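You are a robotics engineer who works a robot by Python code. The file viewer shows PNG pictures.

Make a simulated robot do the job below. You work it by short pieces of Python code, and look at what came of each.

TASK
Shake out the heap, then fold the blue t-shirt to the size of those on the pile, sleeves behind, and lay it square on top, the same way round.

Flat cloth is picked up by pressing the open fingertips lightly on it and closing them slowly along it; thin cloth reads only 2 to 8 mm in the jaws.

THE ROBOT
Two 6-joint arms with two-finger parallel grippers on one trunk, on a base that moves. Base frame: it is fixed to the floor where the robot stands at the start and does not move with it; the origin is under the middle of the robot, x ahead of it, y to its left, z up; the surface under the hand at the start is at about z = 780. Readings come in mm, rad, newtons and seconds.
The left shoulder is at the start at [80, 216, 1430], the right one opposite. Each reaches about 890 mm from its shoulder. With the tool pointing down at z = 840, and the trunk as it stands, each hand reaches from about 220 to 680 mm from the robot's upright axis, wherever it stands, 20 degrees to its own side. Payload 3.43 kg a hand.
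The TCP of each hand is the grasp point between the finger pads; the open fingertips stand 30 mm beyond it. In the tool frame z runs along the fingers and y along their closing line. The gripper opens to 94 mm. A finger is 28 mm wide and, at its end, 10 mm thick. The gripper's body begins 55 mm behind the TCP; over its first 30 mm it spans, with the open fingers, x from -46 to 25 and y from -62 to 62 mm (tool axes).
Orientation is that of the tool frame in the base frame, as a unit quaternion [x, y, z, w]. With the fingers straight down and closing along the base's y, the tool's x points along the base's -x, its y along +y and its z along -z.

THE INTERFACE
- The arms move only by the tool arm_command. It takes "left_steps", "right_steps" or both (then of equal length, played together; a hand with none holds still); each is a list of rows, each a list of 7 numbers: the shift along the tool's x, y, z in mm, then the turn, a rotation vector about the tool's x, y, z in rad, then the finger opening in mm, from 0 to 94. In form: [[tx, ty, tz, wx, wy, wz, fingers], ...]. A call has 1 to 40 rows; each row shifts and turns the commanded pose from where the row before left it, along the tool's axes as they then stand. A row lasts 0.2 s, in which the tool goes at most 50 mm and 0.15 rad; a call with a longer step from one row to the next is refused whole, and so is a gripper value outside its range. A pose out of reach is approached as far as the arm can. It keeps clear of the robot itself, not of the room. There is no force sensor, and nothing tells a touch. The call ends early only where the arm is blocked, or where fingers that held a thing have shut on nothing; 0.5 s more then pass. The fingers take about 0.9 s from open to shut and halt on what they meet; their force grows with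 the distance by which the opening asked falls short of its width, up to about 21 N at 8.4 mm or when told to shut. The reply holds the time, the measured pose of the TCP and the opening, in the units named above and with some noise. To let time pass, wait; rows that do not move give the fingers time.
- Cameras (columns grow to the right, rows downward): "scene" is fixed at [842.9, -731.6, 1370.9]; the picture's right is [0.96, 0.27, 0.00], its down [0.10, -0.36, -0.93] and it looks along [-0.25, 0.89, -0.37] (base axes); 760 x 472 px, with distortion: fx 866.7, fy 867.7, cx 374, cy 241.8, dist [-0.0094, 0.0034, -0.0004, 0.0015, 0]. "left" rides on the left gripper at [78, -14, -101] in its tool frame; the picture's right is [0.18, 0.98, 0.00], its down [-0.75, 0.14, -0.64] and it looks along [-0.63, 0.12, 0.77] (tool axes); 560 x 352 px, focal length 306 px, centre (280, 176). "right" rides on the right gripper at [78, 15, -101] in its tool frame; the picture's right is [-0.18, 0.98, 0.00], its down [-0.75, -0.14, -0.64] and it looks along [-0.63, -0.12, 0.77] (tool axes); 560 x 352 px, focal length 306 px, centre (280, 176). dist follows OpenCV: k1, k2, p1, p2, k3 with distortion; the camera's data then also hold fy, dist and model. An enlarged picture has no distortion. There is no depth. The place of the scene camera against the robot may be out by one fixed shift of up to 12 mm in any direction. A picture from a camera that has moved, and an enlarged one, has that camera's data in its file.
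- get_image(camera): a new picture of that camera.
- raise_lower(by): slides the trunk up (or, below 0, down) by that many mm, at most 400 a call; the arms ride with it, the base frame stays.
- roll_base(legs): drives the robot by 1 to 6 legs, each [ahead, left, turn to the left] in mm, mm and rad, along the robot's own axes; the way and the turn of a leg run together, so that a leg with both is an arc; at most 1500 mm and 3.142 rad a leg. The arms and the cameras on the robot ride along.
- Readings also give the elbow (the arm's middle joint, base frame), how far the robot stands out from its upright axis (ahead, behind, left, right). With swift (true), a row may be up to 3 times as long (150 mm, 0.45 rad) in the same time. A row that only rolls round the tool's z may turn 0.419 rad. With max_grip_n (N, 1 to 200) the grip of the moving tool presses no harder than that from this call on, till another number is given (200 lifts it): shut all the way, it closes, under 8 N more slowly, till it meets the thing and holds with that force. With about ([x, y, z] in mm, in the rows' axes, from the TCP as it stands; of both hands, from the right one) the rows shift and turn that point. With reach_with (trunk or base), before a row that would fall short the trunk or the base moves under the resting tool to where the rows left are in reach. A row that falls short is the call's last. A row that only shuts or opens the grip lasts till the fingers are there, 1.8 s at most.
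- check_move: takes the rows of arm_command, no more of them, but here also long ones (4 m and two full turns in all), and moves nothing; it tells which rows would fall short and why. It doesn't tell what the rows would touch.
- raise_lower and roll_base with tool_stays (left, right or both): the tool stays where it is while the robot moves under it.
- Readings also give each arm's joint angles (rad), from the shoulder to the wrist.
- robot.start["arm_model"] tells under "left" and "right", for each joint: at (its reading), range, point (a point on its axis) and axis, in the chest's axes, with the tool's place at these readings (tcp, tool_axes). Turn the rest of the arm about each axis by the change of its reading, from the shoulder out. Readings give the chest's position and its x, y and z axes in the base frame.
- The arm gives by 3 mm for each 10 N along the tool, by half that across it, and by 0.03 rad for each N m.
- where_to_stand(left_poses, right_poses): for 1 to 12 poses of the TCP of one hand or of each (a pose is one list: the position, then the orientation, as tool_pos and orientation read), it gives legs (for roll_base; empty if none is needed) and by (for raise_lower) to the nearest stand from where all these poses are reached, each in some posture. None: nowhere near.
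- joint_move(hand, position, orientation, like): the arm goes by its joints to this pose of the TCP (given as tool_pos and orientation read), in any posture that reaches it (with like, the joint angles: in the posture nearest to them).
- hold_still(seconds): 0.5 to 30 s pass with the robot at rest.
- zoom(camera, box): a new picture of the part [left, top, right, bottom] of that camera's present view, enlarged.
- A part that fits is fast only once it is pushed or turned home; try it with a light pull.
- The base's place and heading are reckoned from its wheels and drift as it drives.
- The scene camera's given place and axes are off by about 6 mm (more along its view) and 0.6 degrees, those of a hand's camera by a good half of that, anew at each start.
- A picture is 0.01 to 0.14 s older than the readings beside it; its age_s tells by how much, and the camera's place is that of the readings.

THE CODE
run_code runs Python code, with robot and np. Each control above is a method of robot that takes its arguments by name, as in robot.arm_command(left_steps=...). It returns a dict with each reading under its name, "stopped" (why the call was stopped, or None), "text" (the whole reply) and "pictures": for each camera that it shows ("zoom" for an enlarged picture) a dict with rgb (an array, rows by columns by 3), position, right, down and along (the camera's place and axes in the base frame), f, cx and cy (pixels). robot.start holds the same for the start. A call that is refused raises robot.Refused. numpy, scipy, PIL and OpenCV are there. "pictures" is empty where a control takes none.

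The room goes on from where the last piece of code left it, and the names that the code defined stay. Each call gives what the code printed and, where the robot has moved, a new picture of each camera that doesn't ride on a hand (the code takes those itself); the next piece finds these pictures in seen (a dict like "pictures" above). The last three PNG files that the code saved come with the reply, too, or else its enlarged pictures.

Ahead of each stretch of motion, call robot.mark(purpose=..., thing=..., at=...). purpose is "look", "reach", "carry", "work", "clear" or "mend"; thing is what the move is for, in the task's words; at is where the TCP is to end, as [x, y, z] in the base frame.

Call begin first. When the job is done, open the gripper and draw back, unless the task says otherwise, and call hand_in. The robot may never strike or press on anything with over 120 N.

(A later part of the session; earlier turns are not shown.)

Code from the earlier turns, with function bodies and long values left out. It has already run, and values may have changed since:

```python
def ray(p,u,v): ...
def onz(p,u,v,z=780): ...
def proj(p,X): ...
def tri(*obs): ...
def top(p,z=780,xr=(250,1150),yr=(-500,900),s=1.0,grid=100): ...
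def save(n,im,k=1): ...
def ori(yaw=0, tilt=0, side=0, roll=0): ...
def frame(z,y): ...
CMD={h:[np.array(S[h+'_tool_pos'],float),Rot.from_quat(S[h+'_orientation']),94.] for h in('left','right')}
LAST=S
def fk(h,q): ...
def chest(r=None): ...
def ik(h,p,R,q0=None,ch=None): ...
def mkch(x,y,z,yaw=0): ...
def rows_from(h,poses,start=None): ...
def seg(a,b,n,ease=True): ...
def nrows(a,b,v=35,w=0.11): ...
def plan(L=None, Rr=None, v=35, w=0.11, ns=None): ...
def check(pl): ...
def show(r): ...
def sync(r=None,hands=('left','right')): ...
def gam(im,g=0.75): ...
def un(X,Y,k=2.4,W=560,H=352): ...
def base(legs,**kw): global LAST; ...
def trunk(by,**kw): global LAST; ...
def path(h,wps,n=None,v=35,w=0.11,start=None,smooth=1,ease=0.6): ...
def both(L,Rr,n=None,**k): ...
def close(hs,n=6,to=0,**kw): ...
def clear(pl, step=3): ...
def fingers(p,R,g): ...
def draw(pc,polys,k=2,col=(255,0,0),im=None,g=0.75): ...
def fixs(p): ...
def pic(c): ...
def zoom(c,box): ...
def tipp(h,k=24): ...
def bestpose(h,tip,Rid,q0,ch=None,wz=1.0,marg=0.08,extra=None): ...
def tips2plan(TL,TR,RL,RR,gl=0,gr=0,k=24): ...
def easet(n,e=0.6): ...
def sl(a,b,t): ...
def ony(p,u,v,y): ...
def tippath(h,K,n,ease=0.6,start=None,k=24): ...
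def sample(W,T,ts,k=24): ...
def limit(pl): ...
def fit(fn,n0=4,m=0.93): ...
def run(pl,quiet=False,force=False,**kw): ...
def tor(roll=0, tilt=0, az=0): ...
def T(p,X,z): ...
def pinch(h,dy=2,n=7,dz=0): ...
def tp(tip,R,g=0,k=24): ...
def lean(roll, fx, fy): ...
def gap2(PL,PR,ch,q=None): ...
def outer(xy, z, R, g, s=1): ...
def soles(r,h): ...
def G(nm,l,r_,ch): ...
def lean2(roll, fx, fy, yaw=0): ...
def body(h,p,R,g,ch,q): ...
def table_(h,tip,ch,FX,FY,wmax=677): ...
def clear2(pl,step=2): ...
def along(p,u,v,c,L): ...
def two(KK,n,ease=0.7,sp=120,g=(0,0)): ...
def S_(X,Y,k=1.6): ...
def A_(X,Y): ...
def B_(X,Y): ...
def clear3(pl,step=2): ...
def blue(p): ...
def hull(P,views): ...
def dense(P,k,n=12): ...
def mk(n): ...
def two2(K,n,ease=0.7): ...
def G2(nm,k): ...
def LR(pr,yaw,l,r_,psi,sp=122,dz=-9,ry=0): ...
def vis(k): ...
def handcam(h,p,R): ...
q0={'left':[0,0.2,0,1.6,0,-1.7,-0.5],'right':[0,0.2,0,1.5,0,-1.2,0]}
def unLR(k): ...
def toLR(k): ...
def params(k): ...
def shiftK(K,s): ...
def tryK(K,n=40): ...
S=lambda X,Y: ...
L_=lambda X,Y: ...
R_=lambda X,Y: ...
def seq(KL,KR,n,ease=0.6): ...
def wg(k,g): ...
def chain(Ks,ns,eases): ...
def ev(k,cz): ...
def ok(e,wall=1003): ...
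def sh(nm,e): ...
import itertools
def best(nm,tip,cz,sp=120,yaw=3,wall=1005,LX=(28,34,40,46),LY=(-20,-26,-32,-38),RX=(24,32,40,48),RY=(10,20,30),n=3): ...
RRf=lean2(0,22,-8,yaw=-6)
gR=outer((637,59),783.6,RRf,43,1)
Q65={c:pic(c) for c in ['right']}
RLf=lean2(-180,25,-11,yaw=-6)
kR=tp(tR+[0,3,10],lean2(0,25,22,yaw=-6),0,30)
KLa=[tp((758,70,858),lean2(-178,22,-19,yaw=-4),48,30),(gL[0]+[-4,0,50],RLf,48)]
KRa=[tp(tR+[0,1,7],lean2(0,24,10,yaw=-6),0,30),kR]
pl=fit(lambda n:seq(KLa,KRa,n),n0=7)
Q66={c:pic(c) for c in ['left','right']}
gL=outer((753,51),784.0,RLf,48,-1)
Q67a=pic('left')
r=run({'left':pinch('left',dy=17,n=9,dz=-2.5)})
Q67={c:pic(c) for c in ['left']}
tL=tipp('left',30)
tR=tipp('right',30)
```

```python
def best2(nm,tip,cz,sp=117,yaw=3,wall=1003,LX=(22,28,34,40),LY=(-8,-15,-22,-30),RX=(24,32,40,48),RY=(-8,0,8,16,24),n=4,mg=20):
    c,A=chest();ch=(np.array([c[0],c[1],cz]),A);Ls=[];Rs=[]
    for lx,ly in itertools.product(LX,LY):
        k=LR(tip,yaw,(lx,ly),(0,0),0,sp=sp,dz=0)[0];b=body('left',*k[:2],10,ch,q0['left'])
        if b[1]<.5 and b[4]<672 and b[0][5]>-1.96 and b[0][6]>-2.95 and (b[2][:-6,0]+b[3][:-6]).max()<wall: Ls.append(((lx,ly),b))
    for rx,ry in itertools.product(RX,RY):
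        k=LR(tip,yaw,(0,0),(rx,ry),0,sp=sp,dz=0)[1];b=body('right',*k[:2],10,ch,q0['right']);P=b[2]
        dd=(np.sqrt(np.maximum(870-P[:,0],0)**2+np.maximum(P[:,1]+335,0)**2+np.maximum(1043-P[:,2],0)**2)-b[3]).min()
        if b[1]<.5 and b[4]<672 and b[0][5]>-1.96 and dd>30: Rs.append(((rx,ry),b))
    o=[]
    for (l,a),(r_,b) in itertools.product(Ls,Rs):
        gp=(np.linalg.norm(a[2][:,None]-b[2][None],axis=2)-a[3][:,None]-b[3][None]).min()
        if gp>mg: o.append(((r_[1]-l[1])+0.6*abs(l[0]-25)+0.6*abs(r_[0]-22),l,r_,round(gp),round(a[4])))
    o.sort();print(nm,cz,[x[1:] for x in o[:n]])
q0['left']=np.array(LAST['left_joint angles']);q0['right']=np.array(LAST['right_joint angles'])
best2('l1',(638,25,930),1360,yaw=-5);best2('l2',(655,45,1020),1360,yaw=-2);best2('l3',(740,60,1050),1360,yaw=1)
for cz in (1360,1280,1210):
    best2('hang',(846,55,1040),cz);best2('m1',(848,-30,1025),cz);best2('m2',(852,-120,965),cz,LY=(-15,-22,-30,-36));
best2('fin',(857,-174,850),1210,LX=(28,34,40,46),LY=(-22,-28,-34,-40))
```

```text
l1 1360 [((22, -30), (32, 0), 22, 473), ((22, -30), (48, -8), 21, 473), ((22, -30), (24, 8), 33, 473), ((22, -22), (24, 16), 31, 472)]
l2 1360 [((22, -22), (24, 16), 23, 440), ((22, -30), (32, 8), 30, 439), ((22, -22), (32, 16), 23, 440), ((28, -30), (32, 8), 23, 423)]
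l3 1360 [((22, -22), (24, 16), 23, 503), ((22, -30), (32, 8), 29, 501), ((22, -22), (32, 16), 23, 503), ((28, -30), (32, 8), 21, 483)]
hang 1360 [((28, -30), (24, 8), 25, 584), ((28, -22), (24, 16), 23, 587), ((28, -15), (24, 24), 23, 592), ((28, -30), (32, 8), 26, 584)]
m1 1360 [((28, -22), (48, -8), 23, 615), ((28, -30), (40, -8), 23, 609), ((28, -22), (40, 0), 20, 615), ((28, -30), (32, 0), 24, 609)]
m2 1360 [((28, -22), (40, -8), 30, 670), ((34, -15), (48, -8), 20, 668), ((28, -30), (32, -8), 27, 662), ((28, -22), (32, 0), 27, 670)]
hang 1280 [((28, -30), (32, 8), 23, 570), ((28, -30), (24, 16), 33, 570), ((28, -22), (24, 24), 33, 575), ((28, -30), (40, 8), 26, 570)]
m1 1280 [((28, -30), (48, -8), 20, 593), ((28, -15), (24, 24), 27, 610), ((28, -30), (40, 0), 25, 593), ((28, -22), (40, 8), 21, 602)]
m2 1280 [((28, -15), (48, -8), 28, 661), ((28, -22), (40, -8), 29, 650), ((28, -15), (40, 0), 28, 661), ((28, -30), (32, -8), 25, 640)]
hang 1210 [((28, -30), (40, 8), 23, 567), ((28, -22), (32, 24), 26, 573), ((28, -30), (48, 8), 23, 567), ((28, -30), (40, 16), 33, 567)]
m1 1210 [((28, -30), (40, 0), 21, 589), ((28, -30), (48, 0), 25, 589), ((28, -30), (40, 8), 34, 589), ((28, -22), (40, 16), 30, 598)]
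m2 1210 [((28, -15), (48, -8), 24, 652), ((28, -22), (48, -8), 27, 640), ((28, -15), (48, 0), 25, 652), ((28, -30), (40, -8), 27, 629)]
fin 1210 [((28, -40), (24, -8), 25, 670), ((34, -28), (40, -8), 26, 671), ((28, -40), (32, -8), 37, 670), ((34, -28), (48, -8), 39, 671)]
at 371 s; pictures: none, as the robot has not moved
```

```python
KL_=[LR((634,25,845),-7,(25,-17),(25,20),0,sp=117,dz=-2),LR((637,24,925),-5,(24,-25),(26,15),0,sp=118,dz=0),LR((648,38,1000),-3,(24,-27),(28,14),0,sp=118,dz=0),LR((672,60,1040),0,(26,-28),(31,13),0,sp=118,dz=0)]
pl=fit(lambda n:two2(KL_,n,0.6),n0=14);print(len(pl['left']));clear2(pl,1)
robot.mark(purpose='carry',thing='blue t-shirt',at=[840,-172,872])
r=run(pl)
Q68={c:pic(c) for c in ['left','right']}
Z=zoom('scene',[350,200,660,472]);save('a',gam(Z['rgb']),1.6)
save('b',gam(Q68['left']['rgb'][::-1,::-1]),2.2)
save('c',gam(Q68['right']['rgb'][::-1,::-1]),2.2)
```

```text
14
gaps [27. 29. 31. 32. 32. 33. 35. 34. 33. 33. 31. 29. 28. 27. 27.] xmax 831 ymin -249 err 0.0 0.0 wdL 542
t 373.9 stopped: None
left [776.6, 74.1, 1064.8] err [-0.2  1.4  1. ] 0.006 grip 6.5 q [-0.223, 0.342, 0.0, 2.009, 0.323, -1.763, -2.639]
right [656.6, 55.1, 1064.6] err [ 0.1  0.9 -0.5] 0.002 grip 5.2 q [-0.642, 0.178, 0.0, 2.292, -0.162, -1.902, 0.6]
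base [210.1, 37.8, -0.001] chest [208.8, 36.9, 1360.3]
at 374 s; pictures: scene, a.png, b.png, c.png
```

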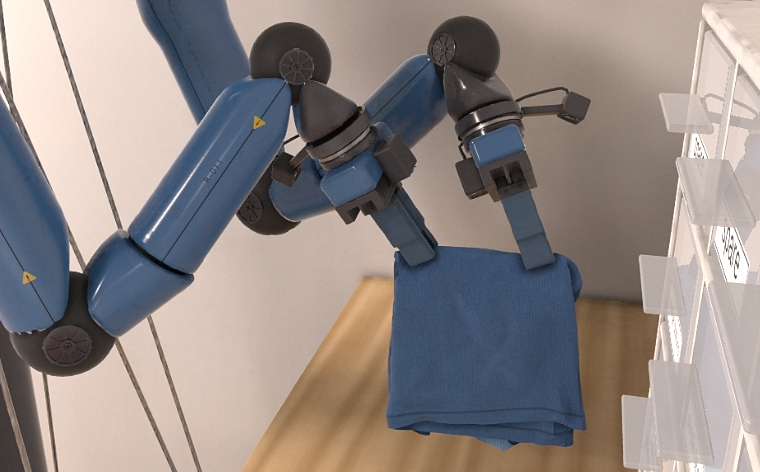

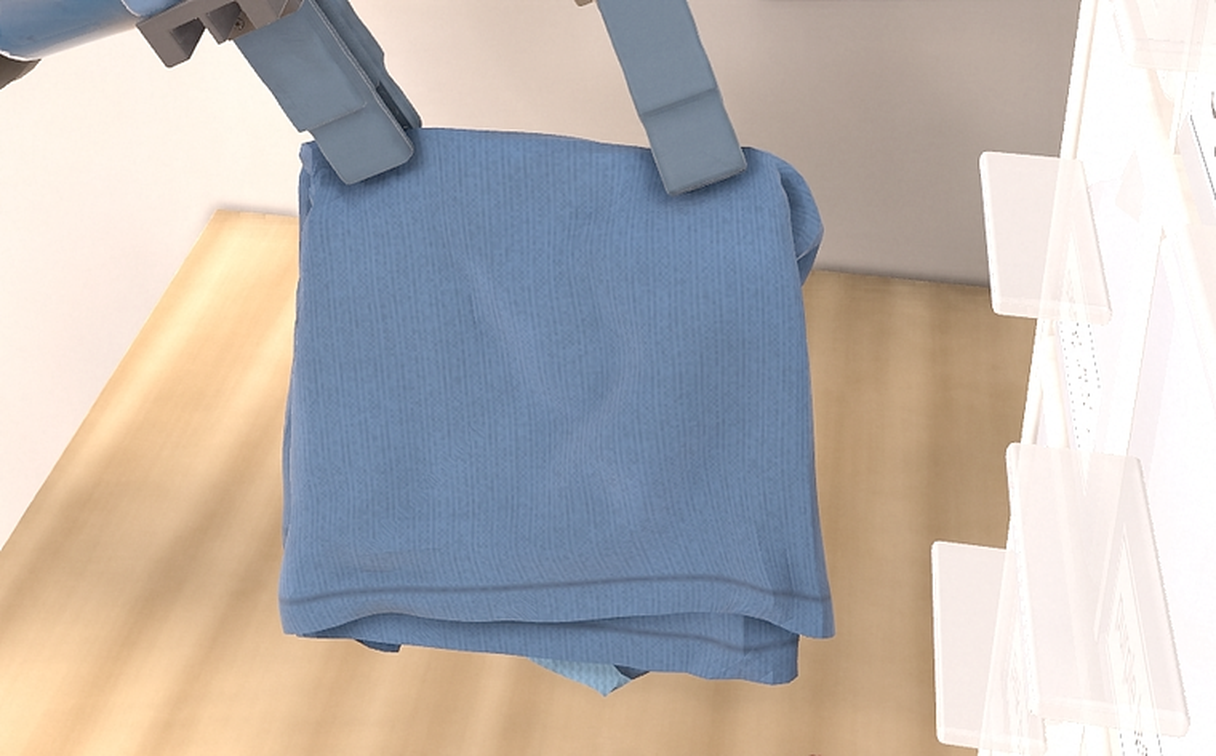

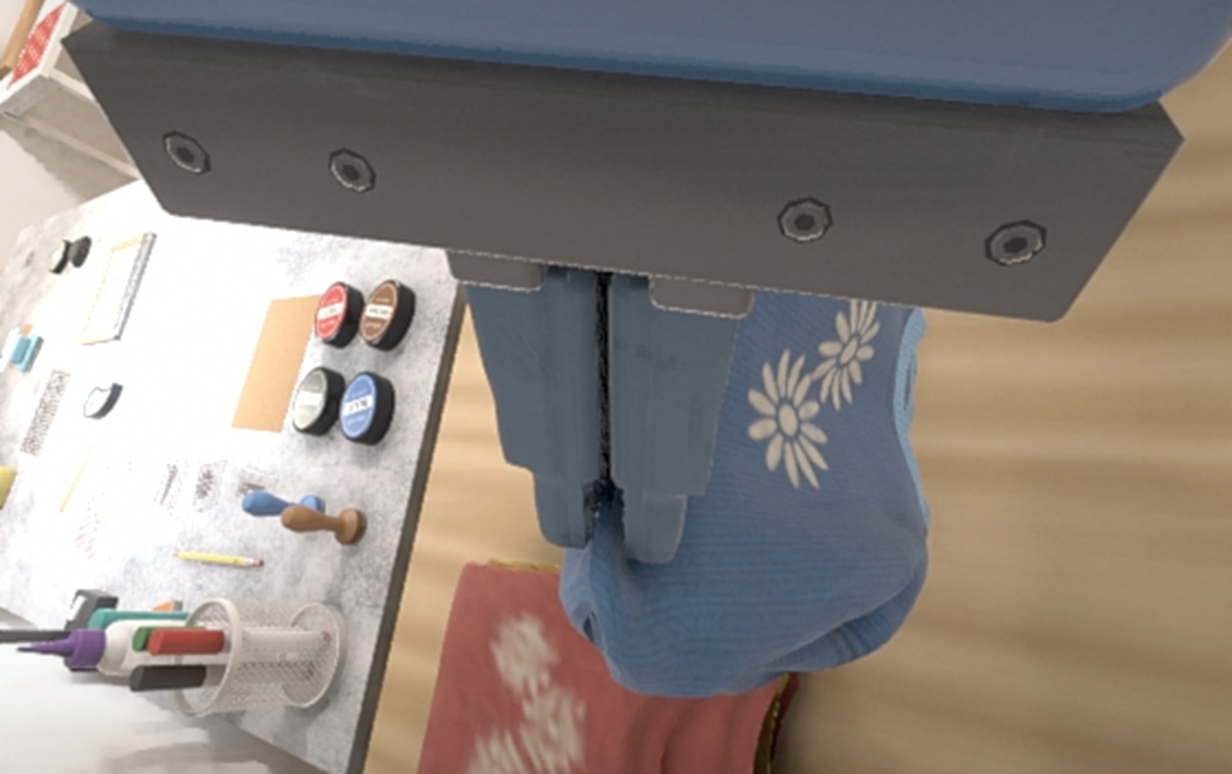

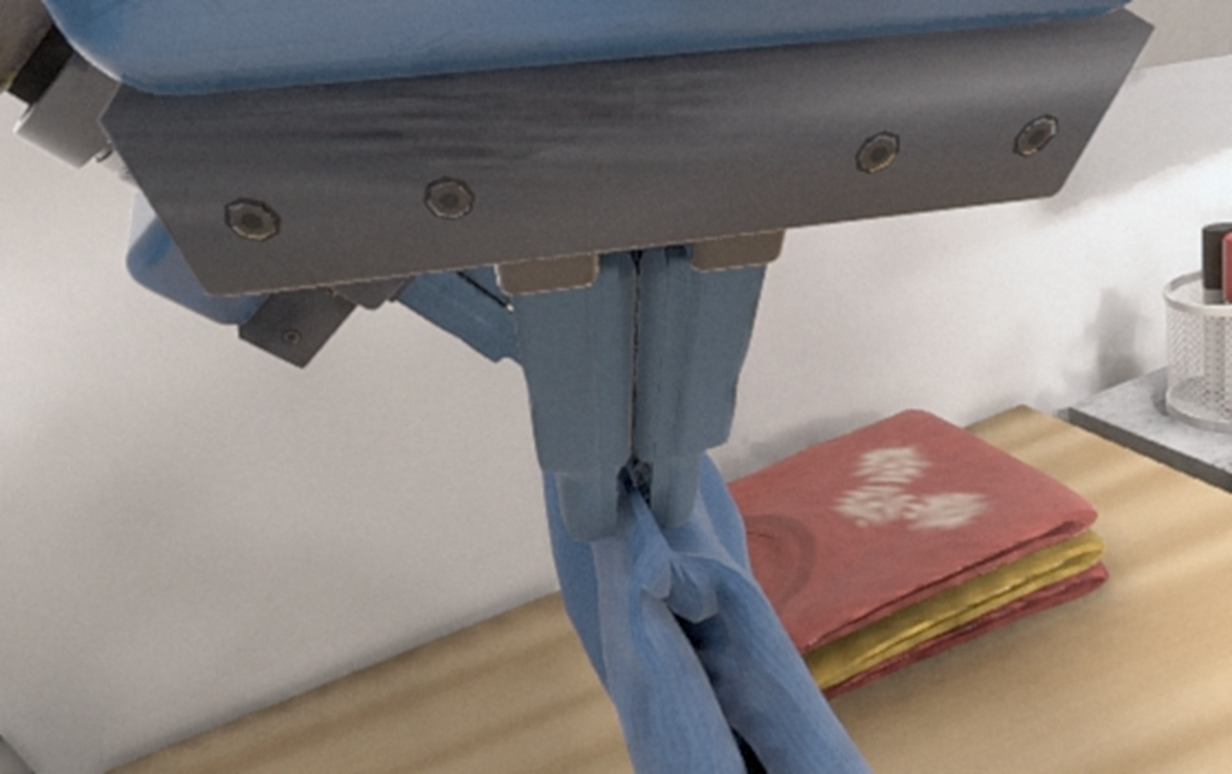

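```python
S=lambda X,Y:(Z,X/1.6,Y/1.6)
for nm,uv,ys in [('hem near',(285,633),(35,50,65)),('hem far',(834,636),(35,50,65)),('back hem far',(797,680),(40,55,70)),('neck tip',(607,694),(70,85,100,115)),('near thing',(390,651),(70,85,100)),('top near',(303,146),(55,65)),('top far',(822,230),(55,70,85)),('mid near',(284,450),(50,70)),('mid far',(817,470),(45,60))]:
    print(nm,[ony(Z,uv[0]/1.6,uv[1]/1.6,y).round() for y in ys])
print('R finger',ony(Z,380/1.6,172/1.6,52).round(),tipp('right',30).round(),'L finger',ony(Z,708/1.6,184/1.6,52).round(),tipp('left',30).round())
Zl=zoom('left',[110,30,330,230]);save('a',gam(Zl['rgb'][::-1,::-1]),2.4)
print(tri(S(607,694),(Q68['left'],*un(927,522,2.2))))
save('b',gam(top(Q68['right'],830,(780,1040),(-240,60),3,20)))
save('c',gam(top(Q68['left'],830,(780,1040),(-240,60),3,20)))
```

```text
hem near [array([643.,  35., 843.]), array([639.,  50., 833.]), array([635.,  65., 822.])]
hem far [array([847.,  35., 879.]), array([847.,  50., 870.]), array([847.,  65., 860.])]
back hem far [array([835.,  40., 855.]), array([835.,  55., 845.]), array([835.,  70., 835.])]
neck tip [array([764.,  70., 815.]), array([762.,  85., 804.]), array([761., 100., 793.]), array([759., 115., 783.])]
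near thing [array([677.,  70., 818.]), array([674.,  85., 808.]), array([671., 100., 797.])]
top near [array([ 643.,   55., 1039.]), array([ 640.,   65., 1035.])]
top far [array([ 828.,   55., 1029.]), array([ 828.,   70., 1022.]), array([ 828.,   85., 1015.])]
mid near [array([638.,  50., 915.]), array([633.,  70., 903.])]
mid far [array([835.,  45., 940.]), array([835.,  60., 932.])]
R finger [ 672.   52. 1033.] [ 672.   60. 1040.] L finger [ 789.   52. 1042.] [ 790.   60. 1040.]
(array([761.77520799,  89.85440033, 800.62478025]), [0.13329038141102117, 0.1332903814110111])
at 375 s; pictures: a.png, b.png, c.png
```

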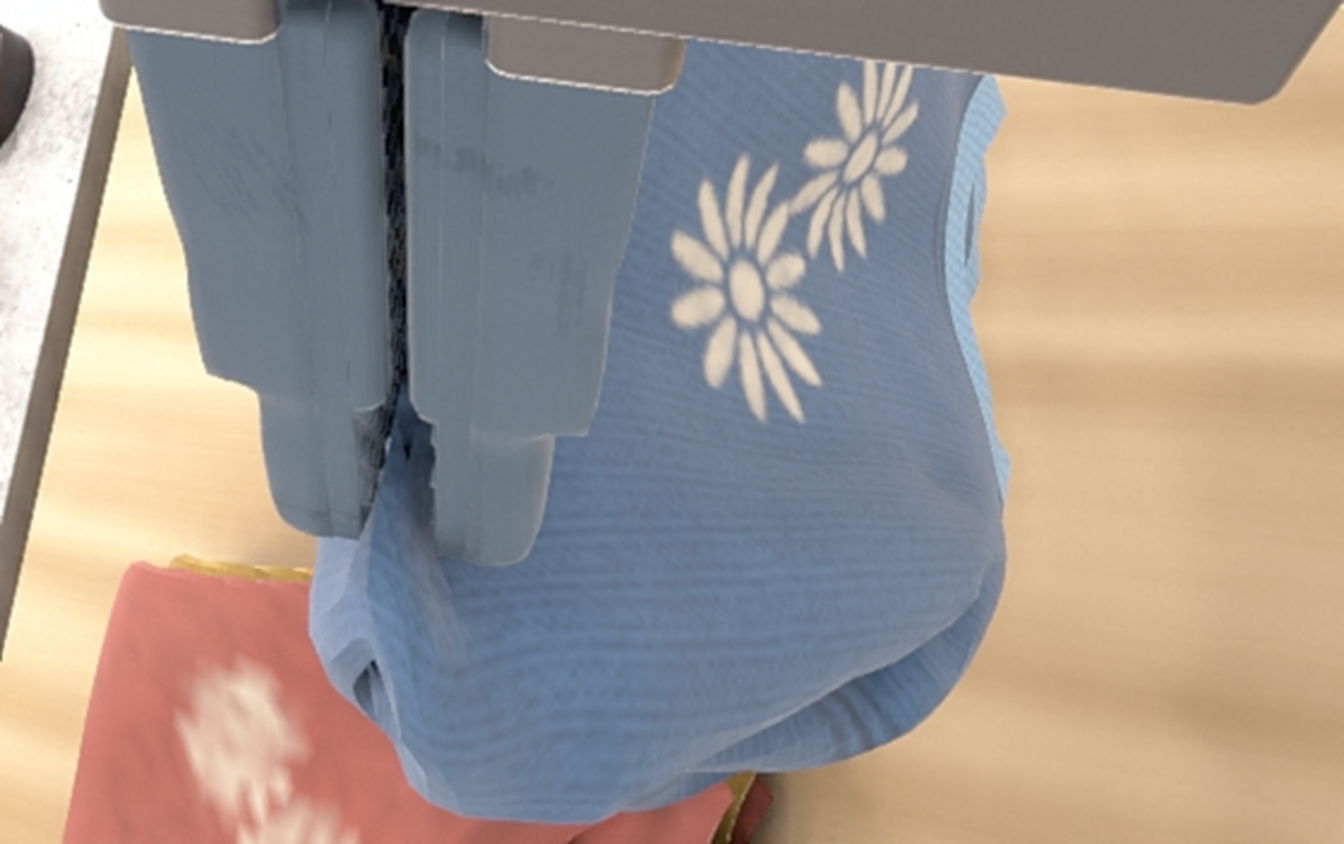

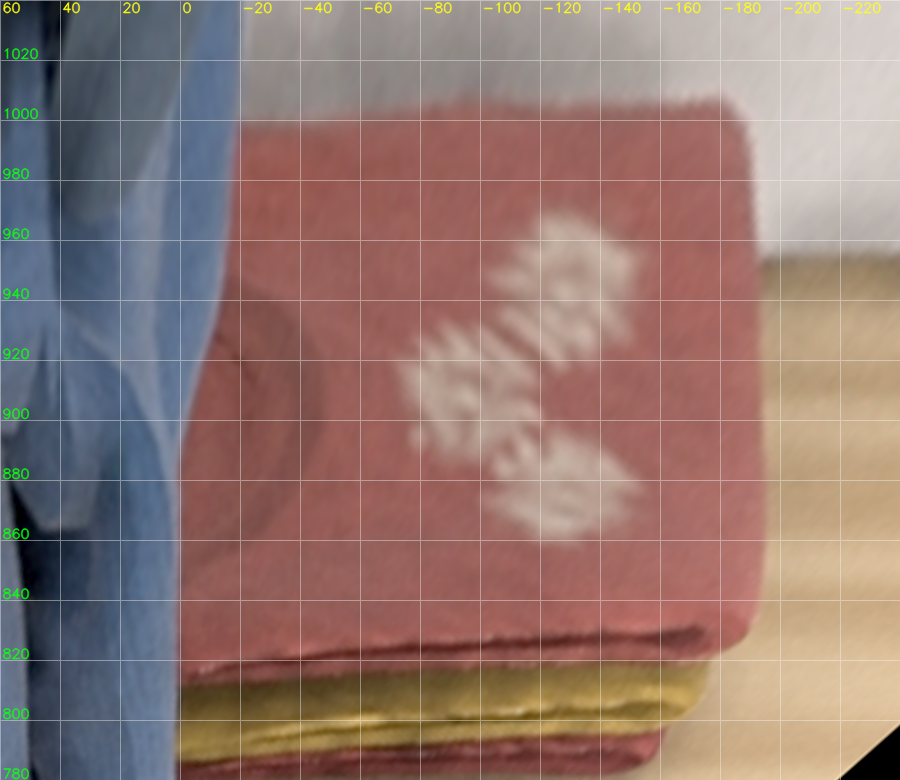

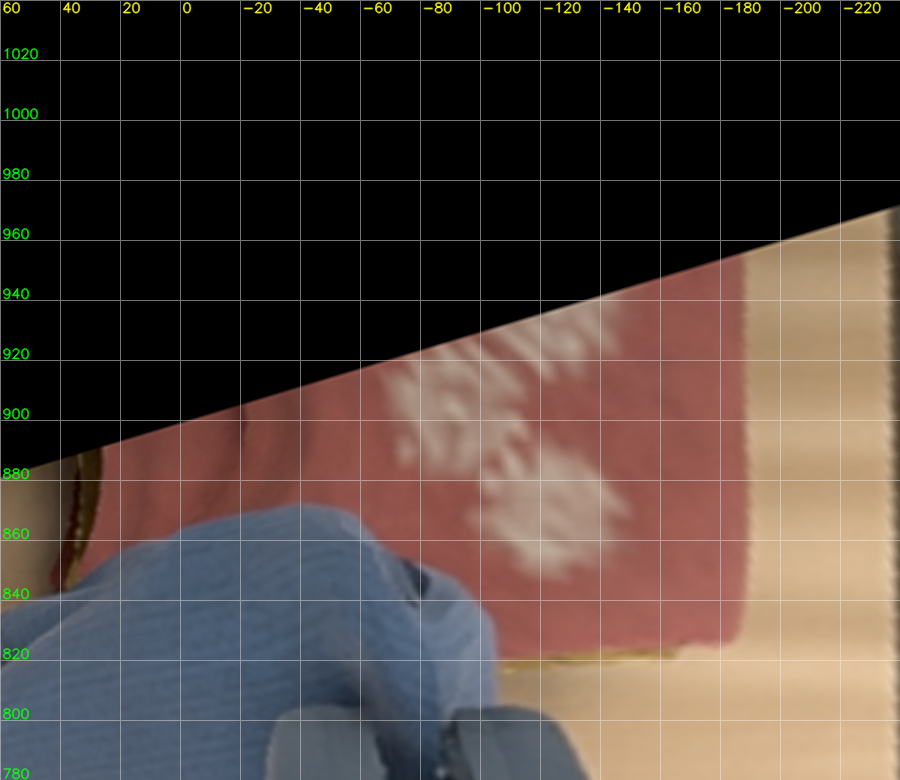

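```python
KM=[LR((650,100,1032),0,(24,-28),(30,14),0,sp=118,dz=0)]
KN=[LR((640,72,992),0,(24,-26),(28,14),0,sp=118,dz=0),LR((634,30,963),0,(24,-24),(27,14),0,sp=118,dz=0),LR((630,-20,945),0,(24,-20),(26,14),0,sp=118,dz=0),
    LR((627,-78,905),0,(24,-14),(25,16),0,sp=118,dz=0),LR((625,-132,855),0,(24,-8),(25,18),0,sp=118,dz=0),LR((624,-172,808),0,(24,-2),(25,20),0,sp=118,dz=0)]
for k in KM+KN: G2('n',k)
pl=chain([KM,KN],[5,20],[0.9,0.4]);print(limit(pl));clear2(pl,2);check(pl)
```

```text
n        gap  23 xmax  815 zminL  975 zminR  963 yminR -227 err 0.0 0.0 wd 411 361 [-0.13  0.28  0.    2.08  0.39 -1.82 -2.7 ] [-0.76  0.18  0.    2.26 -0.2  -1.89  0.7 ]
n        gap  29 xmax  805 zminL  966 zminR  953 yminR -227 err 0.0 0.0 wd 421 356 [-0.22  0.21  0.    2.04  0.31 -1.71 -2.69] [-0.7   0.06  0.    2.27 -0.14 -1.8   0.68]
n        gap  32 xmax  799 zminL  964 zminR  949 yminR -227 err 0.0 0.0 wd 440 347 [-0.35  0.2   0.    1.97  0.21 -1.61 -2.63] [-0.59 -0.06  0.    2.3  -0.07 -1.72  0.61]
n        gap  30 xmax  795 zminL  969 zminR  949 yminR -234 err 0.0 0.0 wd 466 337 [-0.5   0.24  0.    1.87  0.08 -1.57 -2.54] [-0.43 -0.15  0.    2.34  0.02 -1.68  0.49]
n        gap  32 xmax  792 zminL  961 zminR  953 yminR -237 err 0.0 0.0 wd 518 350 [-0.65  0.31  0.    1.65 -0.07 -1.48 -2.44] [-0.18 -0.26  0.    2.29  0.17 -1.55  0.28]
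n        gap  28 xmax  790 zminL  915 zminR  905 yminR -246 err 0.0 0.0 wd 583 386 [-0.78  0.43  0.    1.32 -0.2  -1.36 -2.33] [ 0.07 -0.31  0.    2.17  0.32 -1.43  0.02]
n        gap  24 xmax  789 zminL  869 zminR  856 yminR -293 err 0.0 0.0 wd 645 430 [-0.86  0.6   0.    0.9  -0.31 -1.21 -2.2 ] [ 0.27 -0.31  0.    2.01  0.43 -1.36 -0.21]
0.45735520322503503
gaps [26. 24. 23. 25. 29. 31. 31. 31. 32. 30. 28. 26. 24. 24.] xmax 829 ymin -293 err 0.0 0.0 wdL 645
25 rows; every row is in reach
at 375 s; pictures: scene
```

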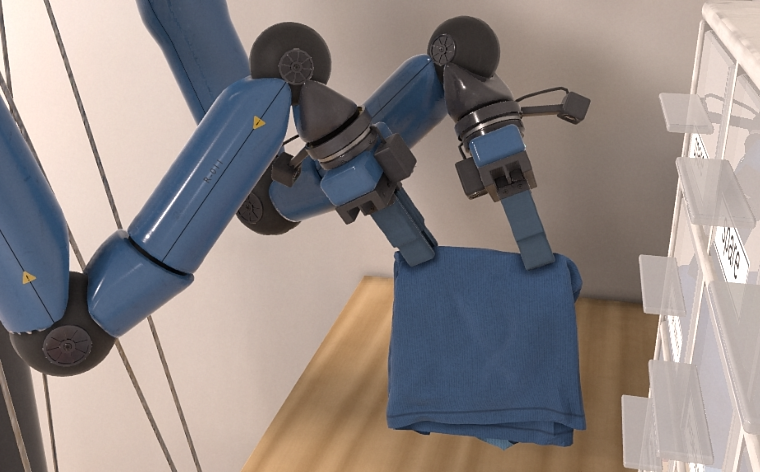

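```python
dx=np.array([16,0,0.])
KM2=shiftK(KM,dx*0.6);KN2=shiftK(KN,dx)
pl=chain([KM2,KN2],[5,20],[0.9,0.4]);clear2(pl,2)
pa={h:pl[h][:16] for h in pl};pb={h:pl[h][16:] for h in pl}
check(pl)
robot.mark(purpose='mend',thing='blue t-shirt',at=[float(v) for v in KN2[-1][1][0]])
r=run(pa)
Q69={c:pic(c) for c in ['left','right']};print(tipp('right',30))
Z=zoom('scene',[300,290,600,472]);save('a',gam(Z['rgb']),1.6)
save('b',gam(Q69['left']['rgb'][::-1,::-1]),2.2)
save('c',gam(Q69['right']['rgb'][::-1,::-1]),2.2)
```

```text
gaps [26. 24. 23. 25. 30. 32. 31. 31. 32. 30. 28. 26. 24. 24.] xmax 828 ymin -293 err 0.0 0.0 wdL 636
25 rows; every row is in reach
t 378.7 stopped: None
left [717.9, -49.8, 945.9] err [0.1 0.3 0.6] 0.005 grip 6.1 q [-0.621, 0.25, 0.0, 1.782, -0.031, -1.532, -2.466]
right [598.3, -63.9, 944.6] err [-0.9  1.  -0.5] 0.006 grip 5.2 q [-0.3, -0.274, 0.0, 2.354, 0.098, -1.58, 0.382]
base [210.1, 37.8, -0.001] chest [208.7, 36.3, 1360.3]
[612.04756519 -57.74707305 918.96753583]
at 379 s; pictures: scene, a.png, b.png, c.png
```

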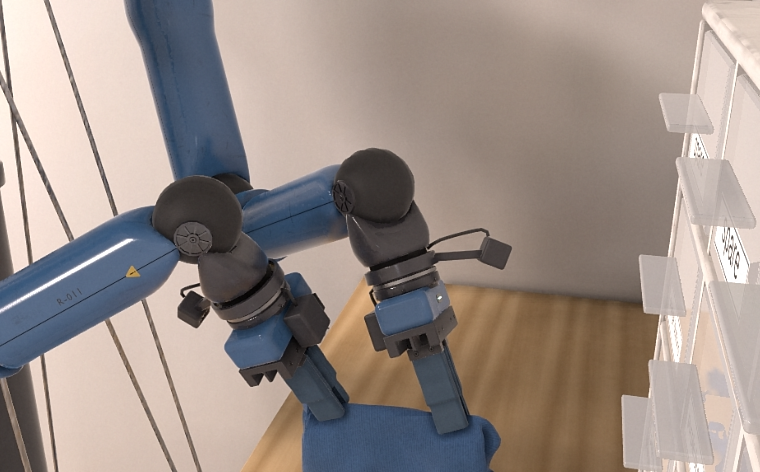

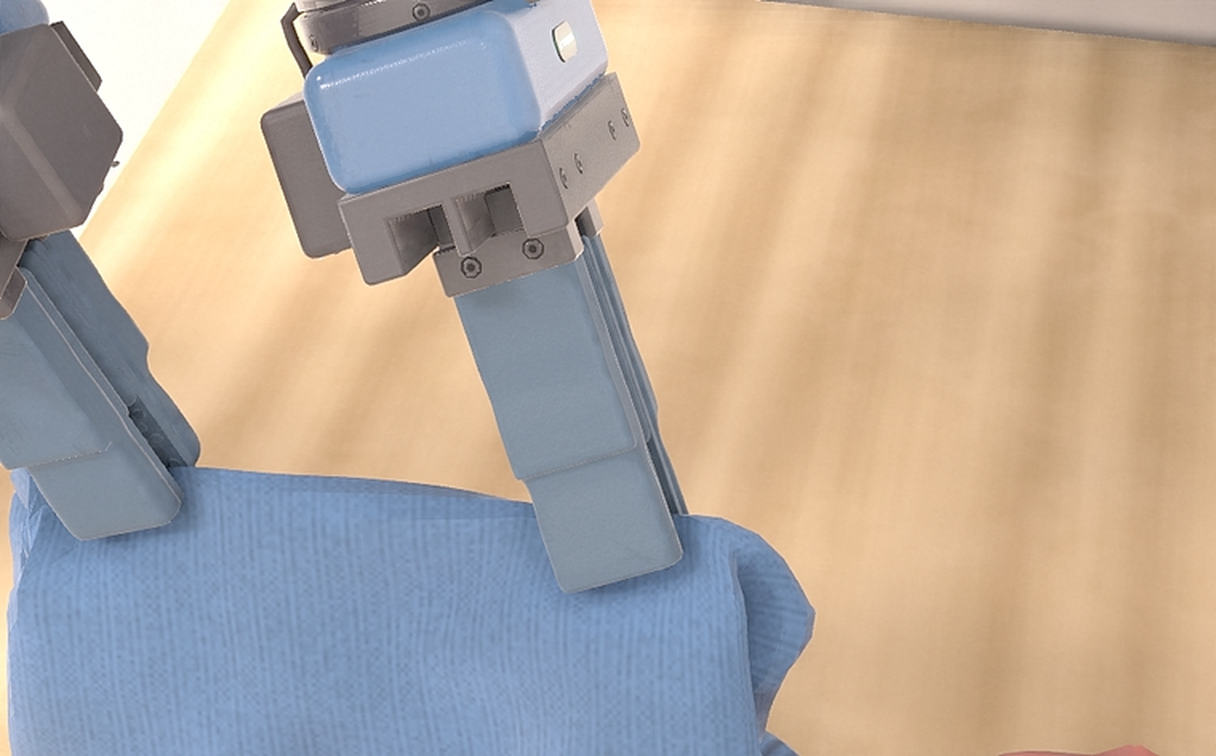

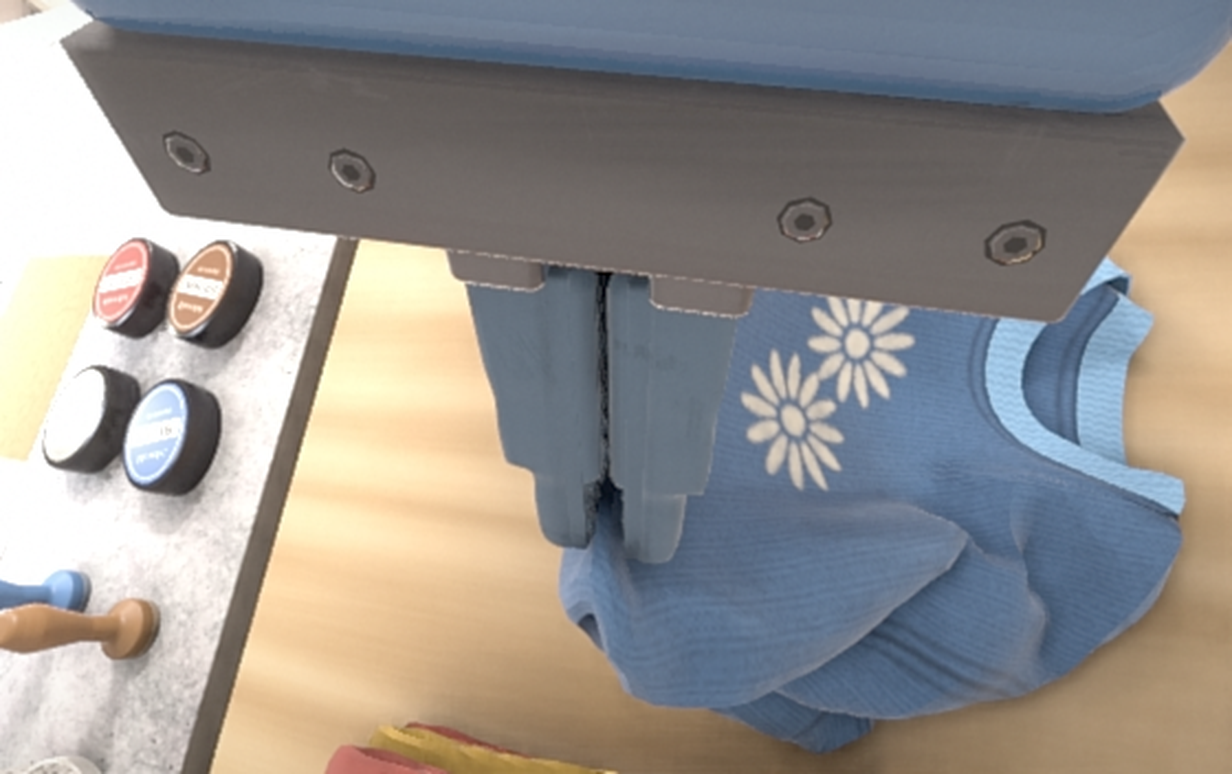

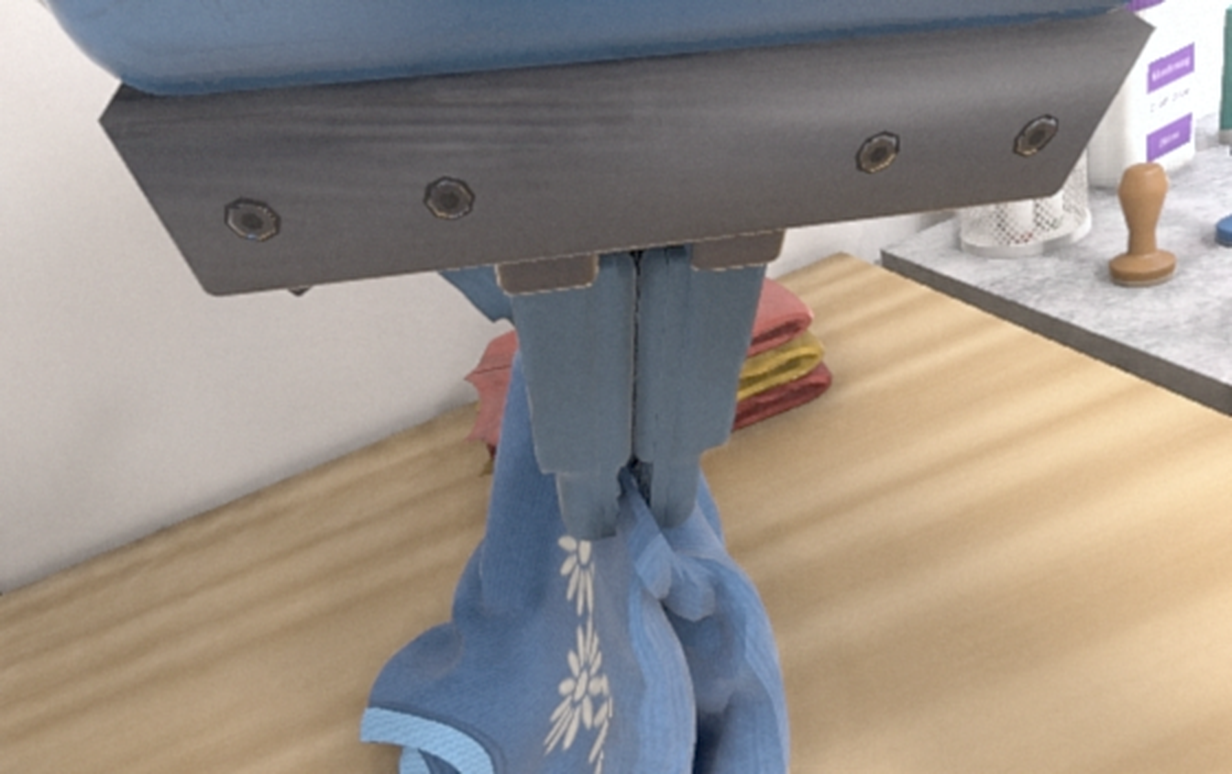

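```python
r=run(pb)
Q70={c:pic(c) for c in ['left','right']}
save('a',gam(top(Q70['left'],797,(540,840),(-220,140),3,50)))
save('b',gam(top(Q70['right'],797,(540,840),(-220,140),3,50)))
save('c',gam(Q70['left']['rgb'][::-1,::-1]),2.2)
```

```text
t 381.2 stopped: None
left [713.3, -170.0, 836.1] err [-0.5  1.   0.7] 0.005 grip 6.3 q [-0.88, 0.548, 0.0, 0.99, -0.314, -1.253, -2.19]
right [595.2, -180.9, 833.8] err [-0.1  0.4  0.3] 0.004 grip 5.2 q [0.284, -0.351, 0.0, 2.042, 0.442, -1.356, -0.234]
base [210.1, 37.8, -0.001] chest [208.9, 36.7, 1360.3]
at 382 s; pictures: scene, a.png, b.png, c.png
```

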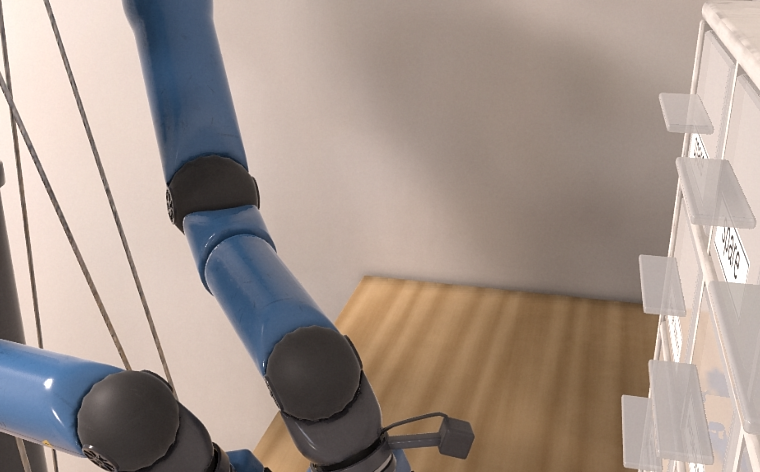

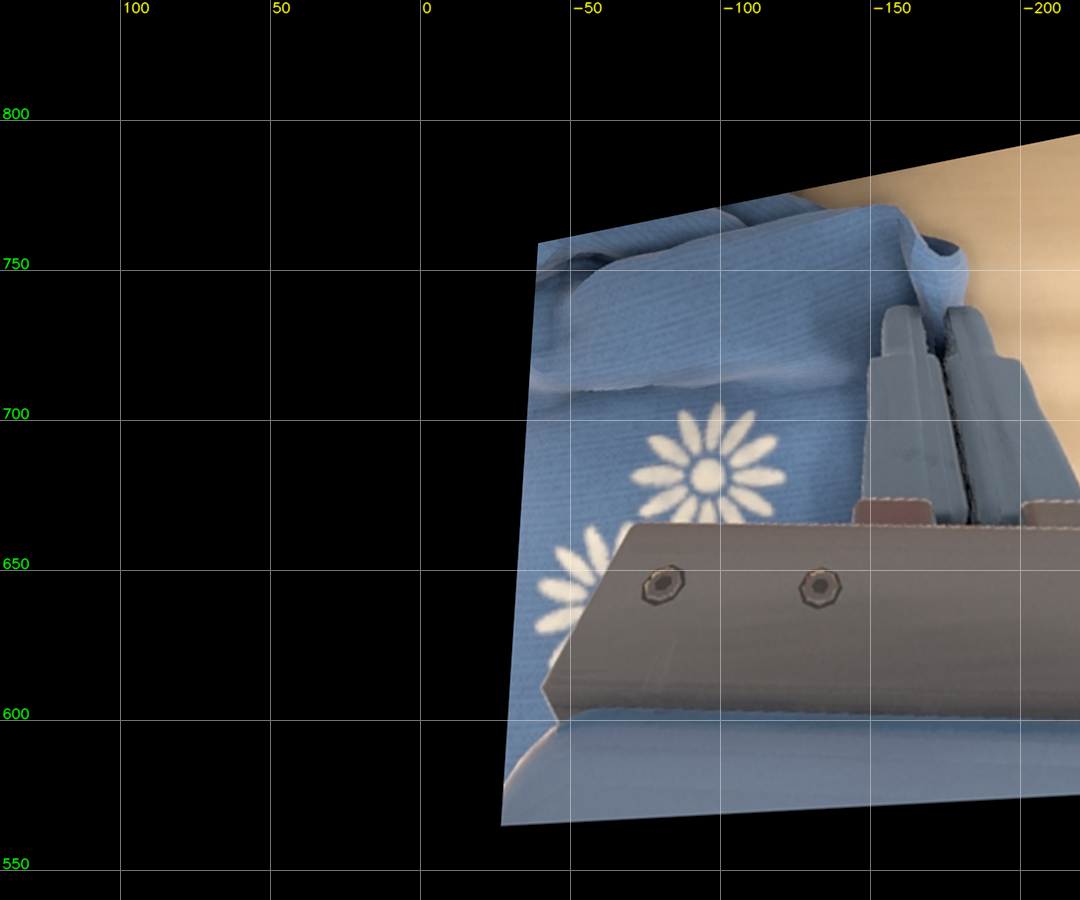

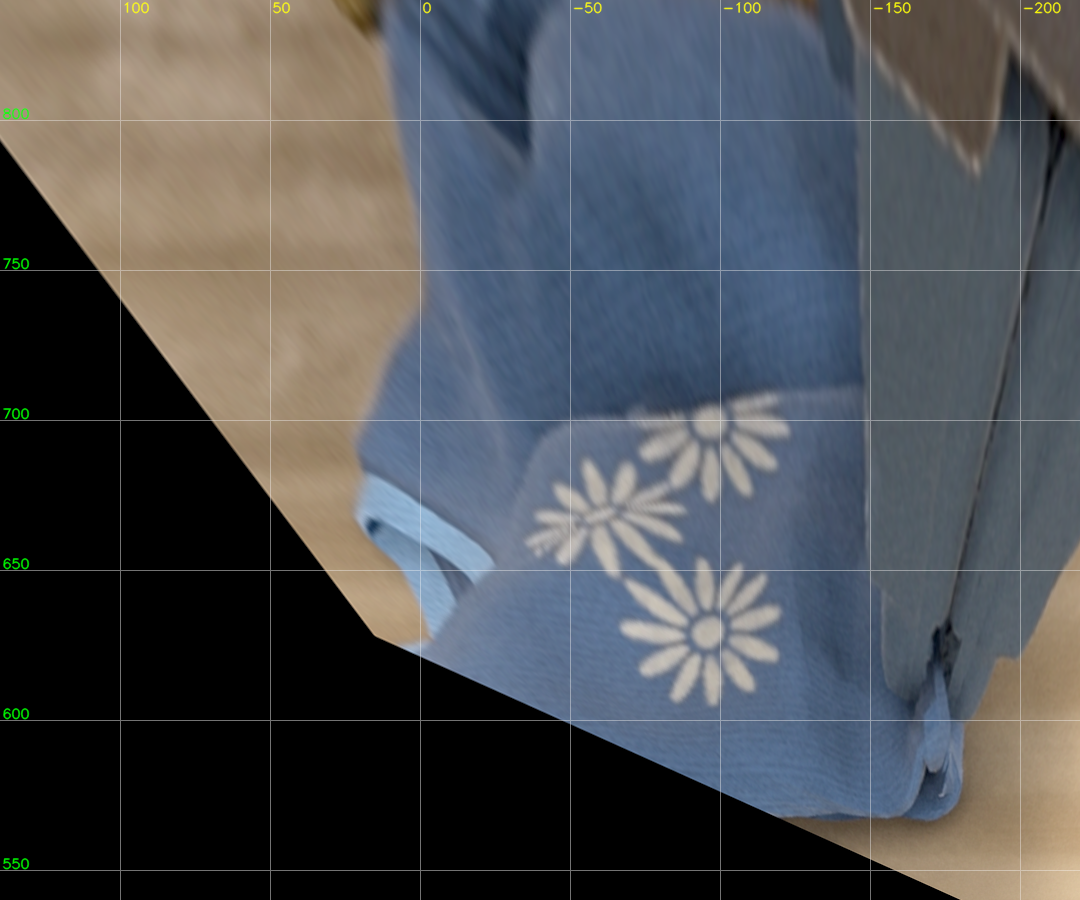

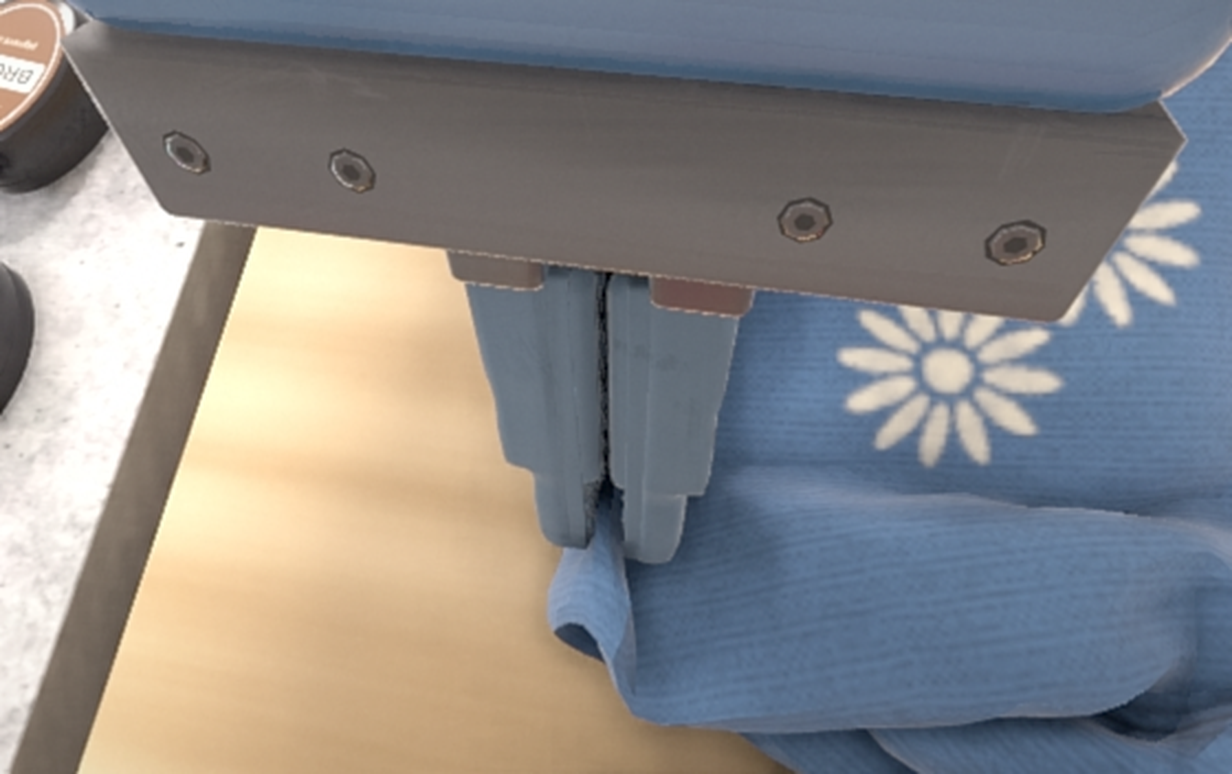

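```python
save('c',gam(Q70['right']['rgb'][::-1,::-1]),2.2)
pL,RL,_=CMD['left'];tL=tipp('left',30)
b=path('left',[tp(tL+[0,-4,-2],RL,30,30)],n=4,ease=0)
b+=path('left',[tp(tL+[-4,-6,40],lean2(-180,22,-6),36,30),tp((745,-90,915),lean2(-180,12,-10),44,30)],n=9,start=b[-1],ease=0.5)
pl={'left':b,'right':[list(CMD['right']) for _ in b]};print(limit(pl));clear2(pl,2)
robot.mark(purpose='mend',thing='blue t-shirt',at=[float(v) for v in b[-1][0]])
r=run({'left':b})
Q71={c:pic(c) for c in ['left','right']}
save('a',gam(top(Q71['left'],797,(540,840),(-220,140),3,50)))
save('b',gam(Q71['left']['rgb'][::-1,::-1]),2.4)
```

```text
0.45245398876947385
gaps [ 24.  23.  25.  40.  76. 111. 136. 136.] xmax 826 ymin -293 err 0.0 0.0 wdL 638
t 384.9 stopped: None
left [738.0, -83.8, 944.6] err [-0.8  1.1  0.7] 0.004 grip 43.4 q [-0.634, 0.473, 0.0, 1.492, 0.014, -1.693, -2.485]
right [594.9, -179.9, 833.6] err [-0.4  1.4  0.1] 0.004 grip 5.2 q [0.281, -0.351, 0.0, 2.042, 0.44, -1.353, -0.23]
base [210.1, 37.8, -0.001] chest [208.6, 36.9, 1360.3]
at 385 s; pictures: scene, c.png, a.png, b.png
```

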